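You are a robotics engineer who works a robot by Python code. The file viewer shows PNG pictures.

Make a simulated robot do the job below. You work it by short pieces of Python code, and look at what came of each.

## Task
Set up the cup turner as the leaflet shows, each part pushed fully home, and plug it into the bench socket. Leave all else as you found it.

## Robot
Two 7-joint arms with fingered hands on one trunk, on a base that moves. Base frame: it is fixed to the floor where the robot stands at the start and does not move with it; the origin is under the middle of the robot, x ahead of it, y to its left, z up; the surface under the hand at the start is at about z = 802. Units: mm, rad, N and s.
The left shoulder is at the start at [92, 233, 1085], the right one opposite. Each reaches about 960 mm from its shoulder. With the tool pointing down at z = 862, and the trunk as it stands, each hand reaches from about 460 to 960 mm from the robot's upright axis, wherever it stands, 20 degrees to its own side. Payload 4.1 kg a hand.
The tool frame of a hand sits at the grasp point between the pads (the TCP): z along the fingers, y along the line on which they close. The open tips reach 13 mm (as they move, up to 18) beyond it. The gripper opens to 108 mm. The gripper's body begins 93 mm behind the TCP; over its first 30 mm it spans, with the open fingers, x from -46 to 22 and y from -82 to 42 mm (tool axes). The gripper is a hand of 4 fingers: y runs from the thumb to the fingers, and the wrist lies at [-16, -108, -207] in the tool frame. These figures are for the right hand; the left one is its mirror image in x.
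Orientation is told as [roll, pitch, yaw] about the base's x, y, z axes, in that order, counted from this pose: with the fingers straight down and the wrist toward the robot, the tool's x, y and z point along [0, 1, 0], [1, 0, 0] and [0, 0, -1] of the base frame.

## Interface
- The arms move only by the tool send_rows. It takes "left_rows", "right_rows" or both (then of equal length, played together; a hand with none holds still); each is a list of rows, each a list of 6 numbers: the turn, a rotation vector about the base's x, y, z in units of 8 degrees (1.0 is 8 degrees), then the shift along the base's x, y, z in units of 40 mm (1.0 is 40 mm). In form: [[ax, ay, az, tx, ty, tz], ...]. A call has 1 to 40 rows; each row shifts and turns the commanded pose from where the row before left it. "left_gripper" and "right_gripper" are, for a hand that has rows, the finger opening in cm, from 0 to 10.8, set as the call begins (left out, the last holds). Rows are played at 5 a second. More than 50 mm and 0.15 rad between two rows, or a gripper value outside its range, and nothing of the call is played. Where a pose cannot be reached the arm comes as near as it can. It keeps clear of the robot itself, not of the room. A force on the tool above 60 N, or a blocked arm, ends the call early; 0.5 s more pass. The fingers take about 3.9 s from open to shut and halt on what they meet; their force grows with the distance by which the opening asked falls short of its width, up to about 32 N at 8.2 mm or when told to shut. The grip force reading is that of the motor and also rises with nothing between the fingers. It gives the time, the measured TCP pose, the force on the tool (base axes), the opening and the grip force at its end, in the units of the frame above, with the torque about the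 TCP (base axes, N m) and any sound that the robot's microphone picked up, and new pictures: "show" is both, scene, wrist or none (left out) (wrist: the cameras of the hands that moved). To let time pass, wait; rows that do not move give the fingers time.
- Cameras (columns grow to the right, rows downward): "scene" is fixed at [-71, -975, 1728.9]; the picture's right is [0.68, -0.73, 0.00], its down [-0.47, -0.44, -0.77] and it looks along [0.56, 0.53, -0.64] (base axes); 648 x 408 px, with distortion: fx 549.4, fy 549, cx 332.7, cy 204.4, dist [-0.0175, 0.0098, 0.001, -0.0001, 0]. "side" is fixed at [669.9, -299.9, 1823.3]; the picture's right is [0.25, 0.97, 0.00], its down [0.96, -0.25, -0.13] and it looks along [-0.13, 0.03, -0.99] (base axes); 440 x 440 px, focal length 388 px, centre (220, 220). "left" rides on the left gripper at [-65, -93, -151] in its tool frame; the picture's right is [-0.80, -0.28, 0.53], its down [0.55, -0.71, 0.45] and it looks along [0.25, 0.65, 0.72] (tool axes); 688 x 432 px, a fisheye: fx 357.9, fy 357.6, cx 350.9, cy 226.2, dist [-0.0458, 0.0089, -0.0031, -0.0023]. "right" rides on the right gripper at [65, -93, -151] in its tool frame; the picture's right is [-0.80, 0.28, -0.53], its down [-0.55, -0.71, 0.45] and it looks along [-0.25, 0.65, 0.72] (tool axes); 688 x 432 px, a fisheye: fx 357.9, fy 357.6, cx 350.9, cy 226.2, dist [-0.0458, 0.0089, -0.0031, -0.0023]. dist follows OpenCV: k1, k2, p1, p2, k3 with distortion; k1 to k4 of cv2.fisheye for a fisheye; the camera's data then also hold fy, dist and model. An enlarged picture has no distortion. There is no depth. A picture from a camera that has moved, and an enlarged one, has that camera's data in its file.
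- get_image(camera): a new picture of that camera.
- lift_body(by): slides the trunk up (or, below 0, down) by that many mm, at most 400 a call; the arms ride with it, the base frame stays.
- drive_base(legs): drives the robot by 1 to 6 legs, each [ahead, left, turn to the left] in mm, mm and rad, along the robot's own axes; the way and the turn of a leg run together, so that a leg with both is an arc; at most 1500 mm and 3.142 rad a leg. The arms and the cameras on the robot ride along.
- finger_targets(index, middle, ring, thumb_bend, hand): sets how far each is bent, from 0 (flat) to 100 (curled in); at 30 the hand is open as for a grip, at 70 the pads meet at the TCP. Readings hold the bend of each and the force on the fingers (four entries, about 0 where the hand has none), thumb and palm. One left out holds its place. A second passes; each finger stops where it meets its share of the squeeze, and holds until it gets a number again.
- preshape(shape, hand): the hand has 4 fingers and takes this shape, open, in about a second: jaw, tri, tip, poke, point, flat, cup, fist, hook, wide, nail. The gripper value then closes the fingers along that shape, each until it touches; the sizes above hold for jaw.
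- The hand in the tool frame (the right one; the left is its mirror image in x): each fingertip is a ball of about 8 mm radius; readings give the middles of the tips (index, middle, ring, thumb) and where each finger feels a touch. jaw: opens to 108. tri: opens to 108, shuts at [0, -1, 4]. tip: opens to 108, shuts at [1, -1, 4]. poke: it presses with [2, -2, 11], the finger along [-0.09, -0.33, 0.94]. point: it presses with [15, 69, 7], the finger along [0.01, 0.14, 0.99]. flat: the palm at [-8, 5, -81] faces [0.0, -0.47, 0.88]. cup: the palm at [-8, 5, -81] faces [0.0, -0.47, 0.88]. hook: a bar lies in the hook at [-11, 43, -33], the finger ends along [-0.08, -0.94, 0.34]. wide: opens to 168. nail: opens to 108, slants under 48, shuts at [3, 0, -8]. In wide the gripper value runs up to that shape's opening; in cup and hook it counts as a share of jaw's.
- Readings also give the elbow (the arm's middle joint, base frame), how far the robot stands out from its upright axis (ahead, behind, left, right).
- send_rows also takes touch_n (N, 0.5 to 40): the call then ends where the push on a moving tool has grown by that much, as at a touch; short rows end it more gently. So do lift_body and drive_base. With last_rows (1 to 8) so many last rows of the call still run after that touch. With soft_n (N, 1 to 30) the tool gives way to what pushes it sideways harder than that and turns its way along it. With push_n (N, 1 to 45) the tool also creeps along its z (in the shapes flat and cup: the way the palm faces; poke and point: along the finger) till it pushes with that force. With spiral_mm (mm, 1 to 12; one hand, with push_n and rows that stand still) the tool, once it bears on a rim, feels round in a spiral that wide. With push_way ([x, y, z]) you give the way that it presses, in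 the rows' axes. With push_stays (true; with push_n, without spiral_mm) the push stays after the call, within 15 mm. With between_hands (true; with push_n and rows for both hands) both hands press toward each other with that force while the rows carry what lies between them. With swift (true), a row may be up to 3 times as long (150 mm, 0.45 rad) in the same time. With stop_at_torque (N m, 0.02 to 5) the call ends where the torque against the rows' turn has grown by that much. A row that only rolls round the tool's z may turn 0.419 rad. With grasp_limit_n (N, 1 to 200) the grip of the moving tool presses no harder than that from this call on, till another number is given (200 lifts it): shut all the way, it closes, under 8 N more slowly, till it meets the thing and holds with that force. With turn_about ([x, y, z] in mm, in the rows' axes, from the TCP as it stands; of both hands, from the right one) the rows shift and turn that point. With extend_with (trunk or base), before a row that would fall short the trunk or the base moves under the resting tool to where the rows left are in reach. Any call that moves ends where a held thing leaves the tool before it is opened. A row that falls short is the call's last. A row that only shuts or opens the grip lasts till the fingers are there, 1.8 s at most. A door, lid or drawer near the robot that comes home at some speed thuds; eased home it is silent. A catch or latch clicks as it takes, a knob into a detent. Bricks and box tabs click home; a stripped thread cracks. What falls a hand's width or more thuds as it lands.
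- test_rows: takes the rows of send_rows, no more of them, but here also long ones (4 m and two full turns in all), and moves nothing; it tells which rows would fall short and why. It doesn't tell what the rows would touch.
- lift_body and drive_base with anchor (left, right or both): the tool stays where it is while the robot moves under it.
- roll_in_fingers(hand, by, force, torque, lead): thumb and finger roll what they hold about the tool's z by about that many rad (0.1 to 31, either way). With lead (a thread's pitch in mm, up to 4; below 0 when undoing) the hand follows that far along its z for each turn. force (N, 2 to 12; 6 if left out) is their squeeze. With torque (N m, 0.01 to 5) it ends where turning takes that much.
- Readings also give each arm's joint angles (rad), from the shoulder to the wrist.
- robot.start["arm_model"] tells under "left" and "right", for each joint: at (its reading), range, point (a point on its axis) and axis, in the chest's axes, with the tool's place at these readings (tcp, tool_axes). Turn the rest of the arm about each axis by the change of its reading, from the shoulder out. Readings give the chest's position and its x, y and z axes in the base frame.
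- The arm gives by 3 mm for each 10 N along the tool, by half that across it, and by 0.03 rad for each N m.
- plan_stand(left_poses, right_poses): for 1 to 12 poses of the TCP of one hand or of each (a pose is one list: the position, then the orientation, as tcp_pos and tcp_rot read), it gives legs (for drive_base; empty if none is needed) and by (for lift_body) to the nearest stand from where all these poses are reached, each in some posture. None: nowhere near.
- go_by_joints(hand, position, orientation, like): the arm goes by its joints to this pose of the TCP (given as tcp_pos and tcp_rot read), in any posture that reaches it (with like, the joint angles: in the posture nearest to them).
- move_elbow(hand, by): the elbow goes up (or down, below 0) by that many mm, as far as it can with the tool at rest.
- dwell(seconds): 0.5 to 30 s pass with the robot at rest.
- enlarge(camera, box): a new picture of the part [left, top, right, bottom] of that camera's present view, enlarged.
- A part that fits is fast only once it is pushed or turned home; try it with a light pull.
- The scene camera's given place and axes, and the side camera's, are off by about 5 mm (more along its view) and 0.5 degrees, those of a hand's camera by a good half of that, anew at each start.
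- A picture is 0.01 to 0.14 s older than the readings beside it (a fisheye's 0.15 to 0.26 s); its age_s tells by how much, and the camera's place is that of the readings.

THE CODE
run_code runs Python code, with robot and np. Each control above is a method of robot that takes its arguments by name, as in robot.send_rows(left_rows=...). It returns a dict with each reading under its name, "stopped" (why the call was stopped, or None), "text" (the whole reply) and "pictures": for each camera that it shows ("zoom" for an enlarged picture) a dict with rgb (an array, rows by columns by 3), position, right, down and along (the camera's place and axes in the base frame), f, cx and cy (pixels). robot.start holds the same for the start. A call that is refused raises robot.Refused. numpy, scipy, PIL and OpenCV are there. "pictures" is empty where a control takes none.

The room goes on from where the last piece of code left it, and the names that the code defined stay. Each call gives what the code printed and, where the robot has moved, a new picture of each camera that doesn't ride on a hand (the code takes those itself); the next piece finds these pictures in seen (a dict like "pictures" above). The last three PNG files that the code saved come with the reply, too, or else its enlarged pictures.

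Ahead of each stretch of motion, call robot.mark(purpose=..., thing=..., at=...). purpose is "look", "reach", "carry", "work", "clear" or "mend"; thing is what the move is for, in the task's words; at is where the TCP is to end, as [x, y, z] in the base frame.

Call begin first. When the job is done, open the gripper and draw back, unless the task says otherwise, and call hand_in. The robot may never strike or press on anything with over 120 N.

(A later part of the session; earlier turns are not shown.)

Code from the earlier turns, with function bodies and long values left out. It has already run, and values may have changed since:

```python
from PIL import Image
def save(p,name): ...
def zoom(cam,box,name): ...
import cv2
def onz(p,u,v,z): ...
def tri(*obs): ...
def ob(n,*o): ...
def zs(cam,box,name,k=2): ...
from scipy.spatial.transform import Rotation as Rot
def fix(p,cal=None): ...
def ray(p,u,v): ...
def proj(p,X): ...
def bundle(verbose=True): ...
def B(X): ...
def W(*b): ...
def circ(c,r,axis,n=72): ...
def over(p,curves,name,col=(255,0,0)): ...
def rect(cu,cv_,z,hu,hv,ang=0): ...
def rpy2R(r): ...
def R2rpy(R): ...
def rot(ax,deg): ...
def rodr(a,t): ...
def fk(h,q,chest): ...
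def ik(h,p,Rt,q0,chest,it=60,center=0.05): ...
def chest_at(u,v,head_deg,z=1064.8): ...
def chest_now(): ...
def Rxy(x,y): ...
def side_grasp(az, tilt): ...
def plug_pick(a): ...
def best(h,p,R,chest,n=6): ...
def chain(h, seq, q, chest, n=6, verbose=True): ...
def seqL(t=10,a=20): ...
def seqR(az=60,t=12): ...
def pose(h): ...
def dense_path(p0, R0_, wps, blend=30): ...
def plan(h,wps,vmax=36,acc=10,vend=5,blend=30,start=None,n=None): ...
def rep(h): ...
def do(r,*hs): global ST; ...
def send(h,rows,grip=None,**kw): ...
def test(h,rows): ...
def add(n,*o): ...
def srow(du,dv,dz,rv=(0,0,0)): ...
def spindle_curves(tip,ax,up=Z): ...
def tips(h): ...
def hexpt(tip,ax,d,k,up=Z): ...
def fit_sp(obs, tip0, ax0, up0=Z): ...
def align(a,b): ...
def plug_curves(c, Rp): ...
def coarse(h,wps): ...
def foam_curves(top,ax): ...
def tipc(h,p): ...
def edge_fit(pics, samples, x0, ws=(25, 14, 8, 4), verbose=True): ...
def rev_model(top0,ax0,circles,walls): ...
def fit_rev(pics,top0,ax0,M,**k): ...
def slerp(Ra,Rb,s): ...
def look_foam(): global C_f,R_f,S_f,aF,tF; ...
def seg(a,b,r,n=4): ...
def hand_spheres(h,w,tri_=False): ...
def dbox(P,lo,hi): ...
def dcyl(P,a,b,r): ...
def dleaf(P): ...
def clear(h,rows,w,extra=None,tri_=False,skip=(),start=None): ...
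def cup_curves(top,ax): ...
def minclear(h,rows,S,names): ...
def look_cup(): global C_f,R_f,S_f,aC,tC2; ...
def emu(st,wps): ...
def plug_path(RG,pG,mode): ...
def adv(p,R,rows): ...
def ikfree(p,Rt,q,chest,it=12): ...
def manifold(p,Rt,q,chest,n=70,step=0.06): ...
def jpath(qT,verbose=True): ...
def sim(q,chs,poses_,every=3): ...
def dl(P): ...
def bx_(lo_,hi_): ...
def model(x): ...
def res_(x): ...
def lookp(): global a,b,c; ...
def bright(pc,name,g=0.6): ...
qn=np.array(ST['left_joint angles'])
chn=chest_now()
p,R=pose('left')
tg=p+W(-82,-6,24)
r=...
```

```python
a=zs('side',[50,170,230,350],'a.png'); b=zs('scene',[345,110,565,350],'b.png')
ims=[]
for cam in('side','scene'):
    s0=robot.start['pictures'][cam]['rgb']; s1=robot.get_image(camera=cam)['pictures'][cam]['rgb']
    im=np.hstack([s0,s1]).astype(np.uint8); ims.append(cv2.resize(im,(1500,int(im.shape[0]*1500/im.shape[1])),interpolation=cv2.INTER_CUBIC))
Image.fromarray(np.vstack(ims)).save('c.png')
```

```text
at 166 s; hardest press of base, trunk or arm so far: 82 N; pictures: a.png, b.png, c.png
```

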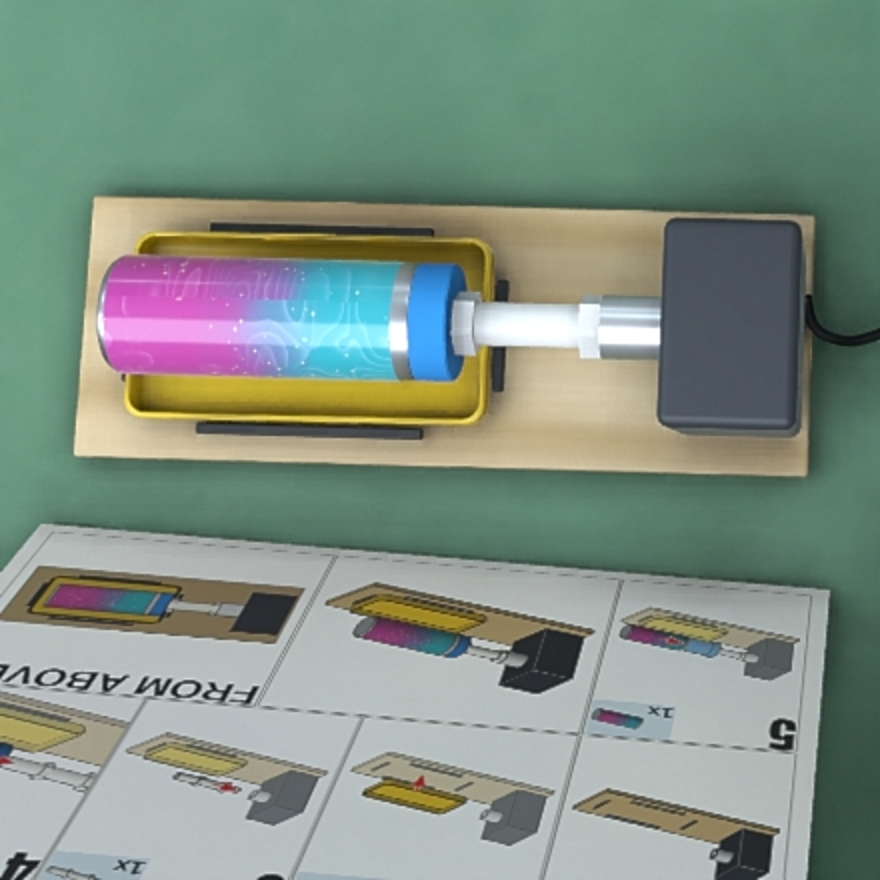

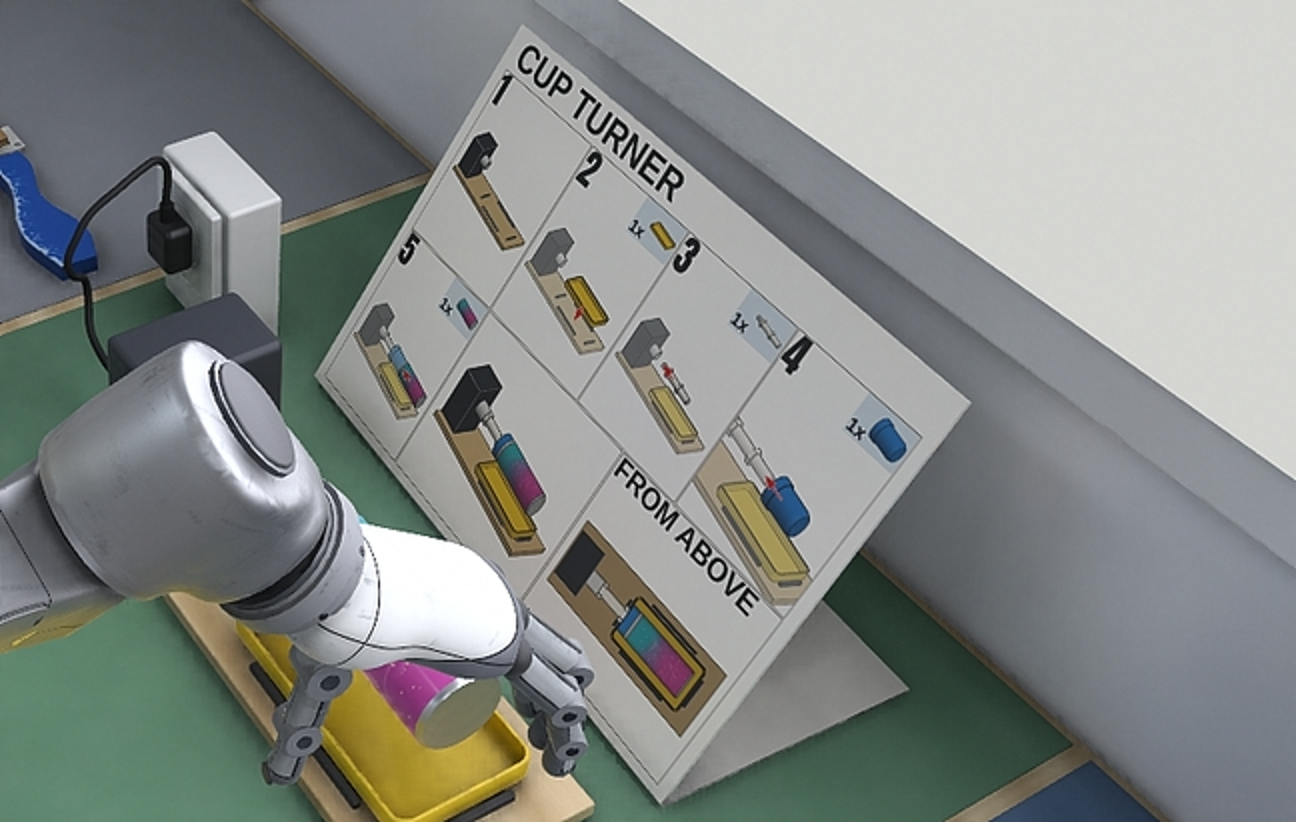

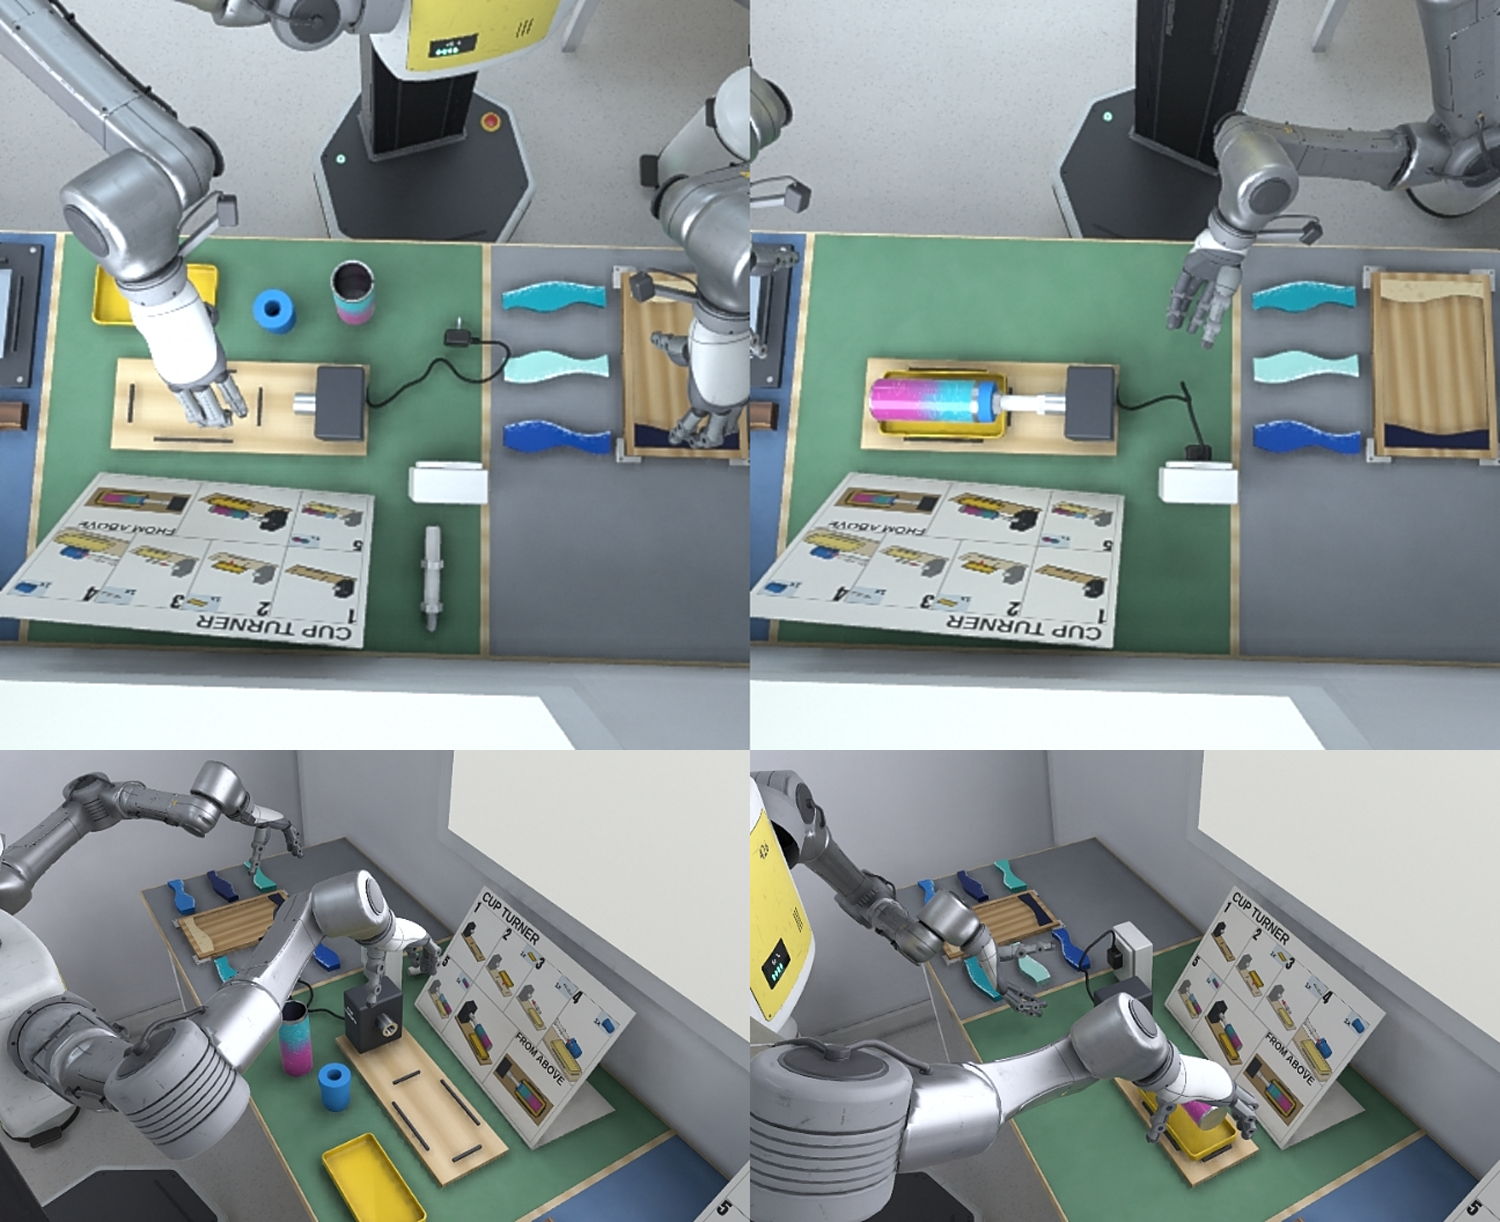

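Request:
hand_in()

```text
Handed in.
```

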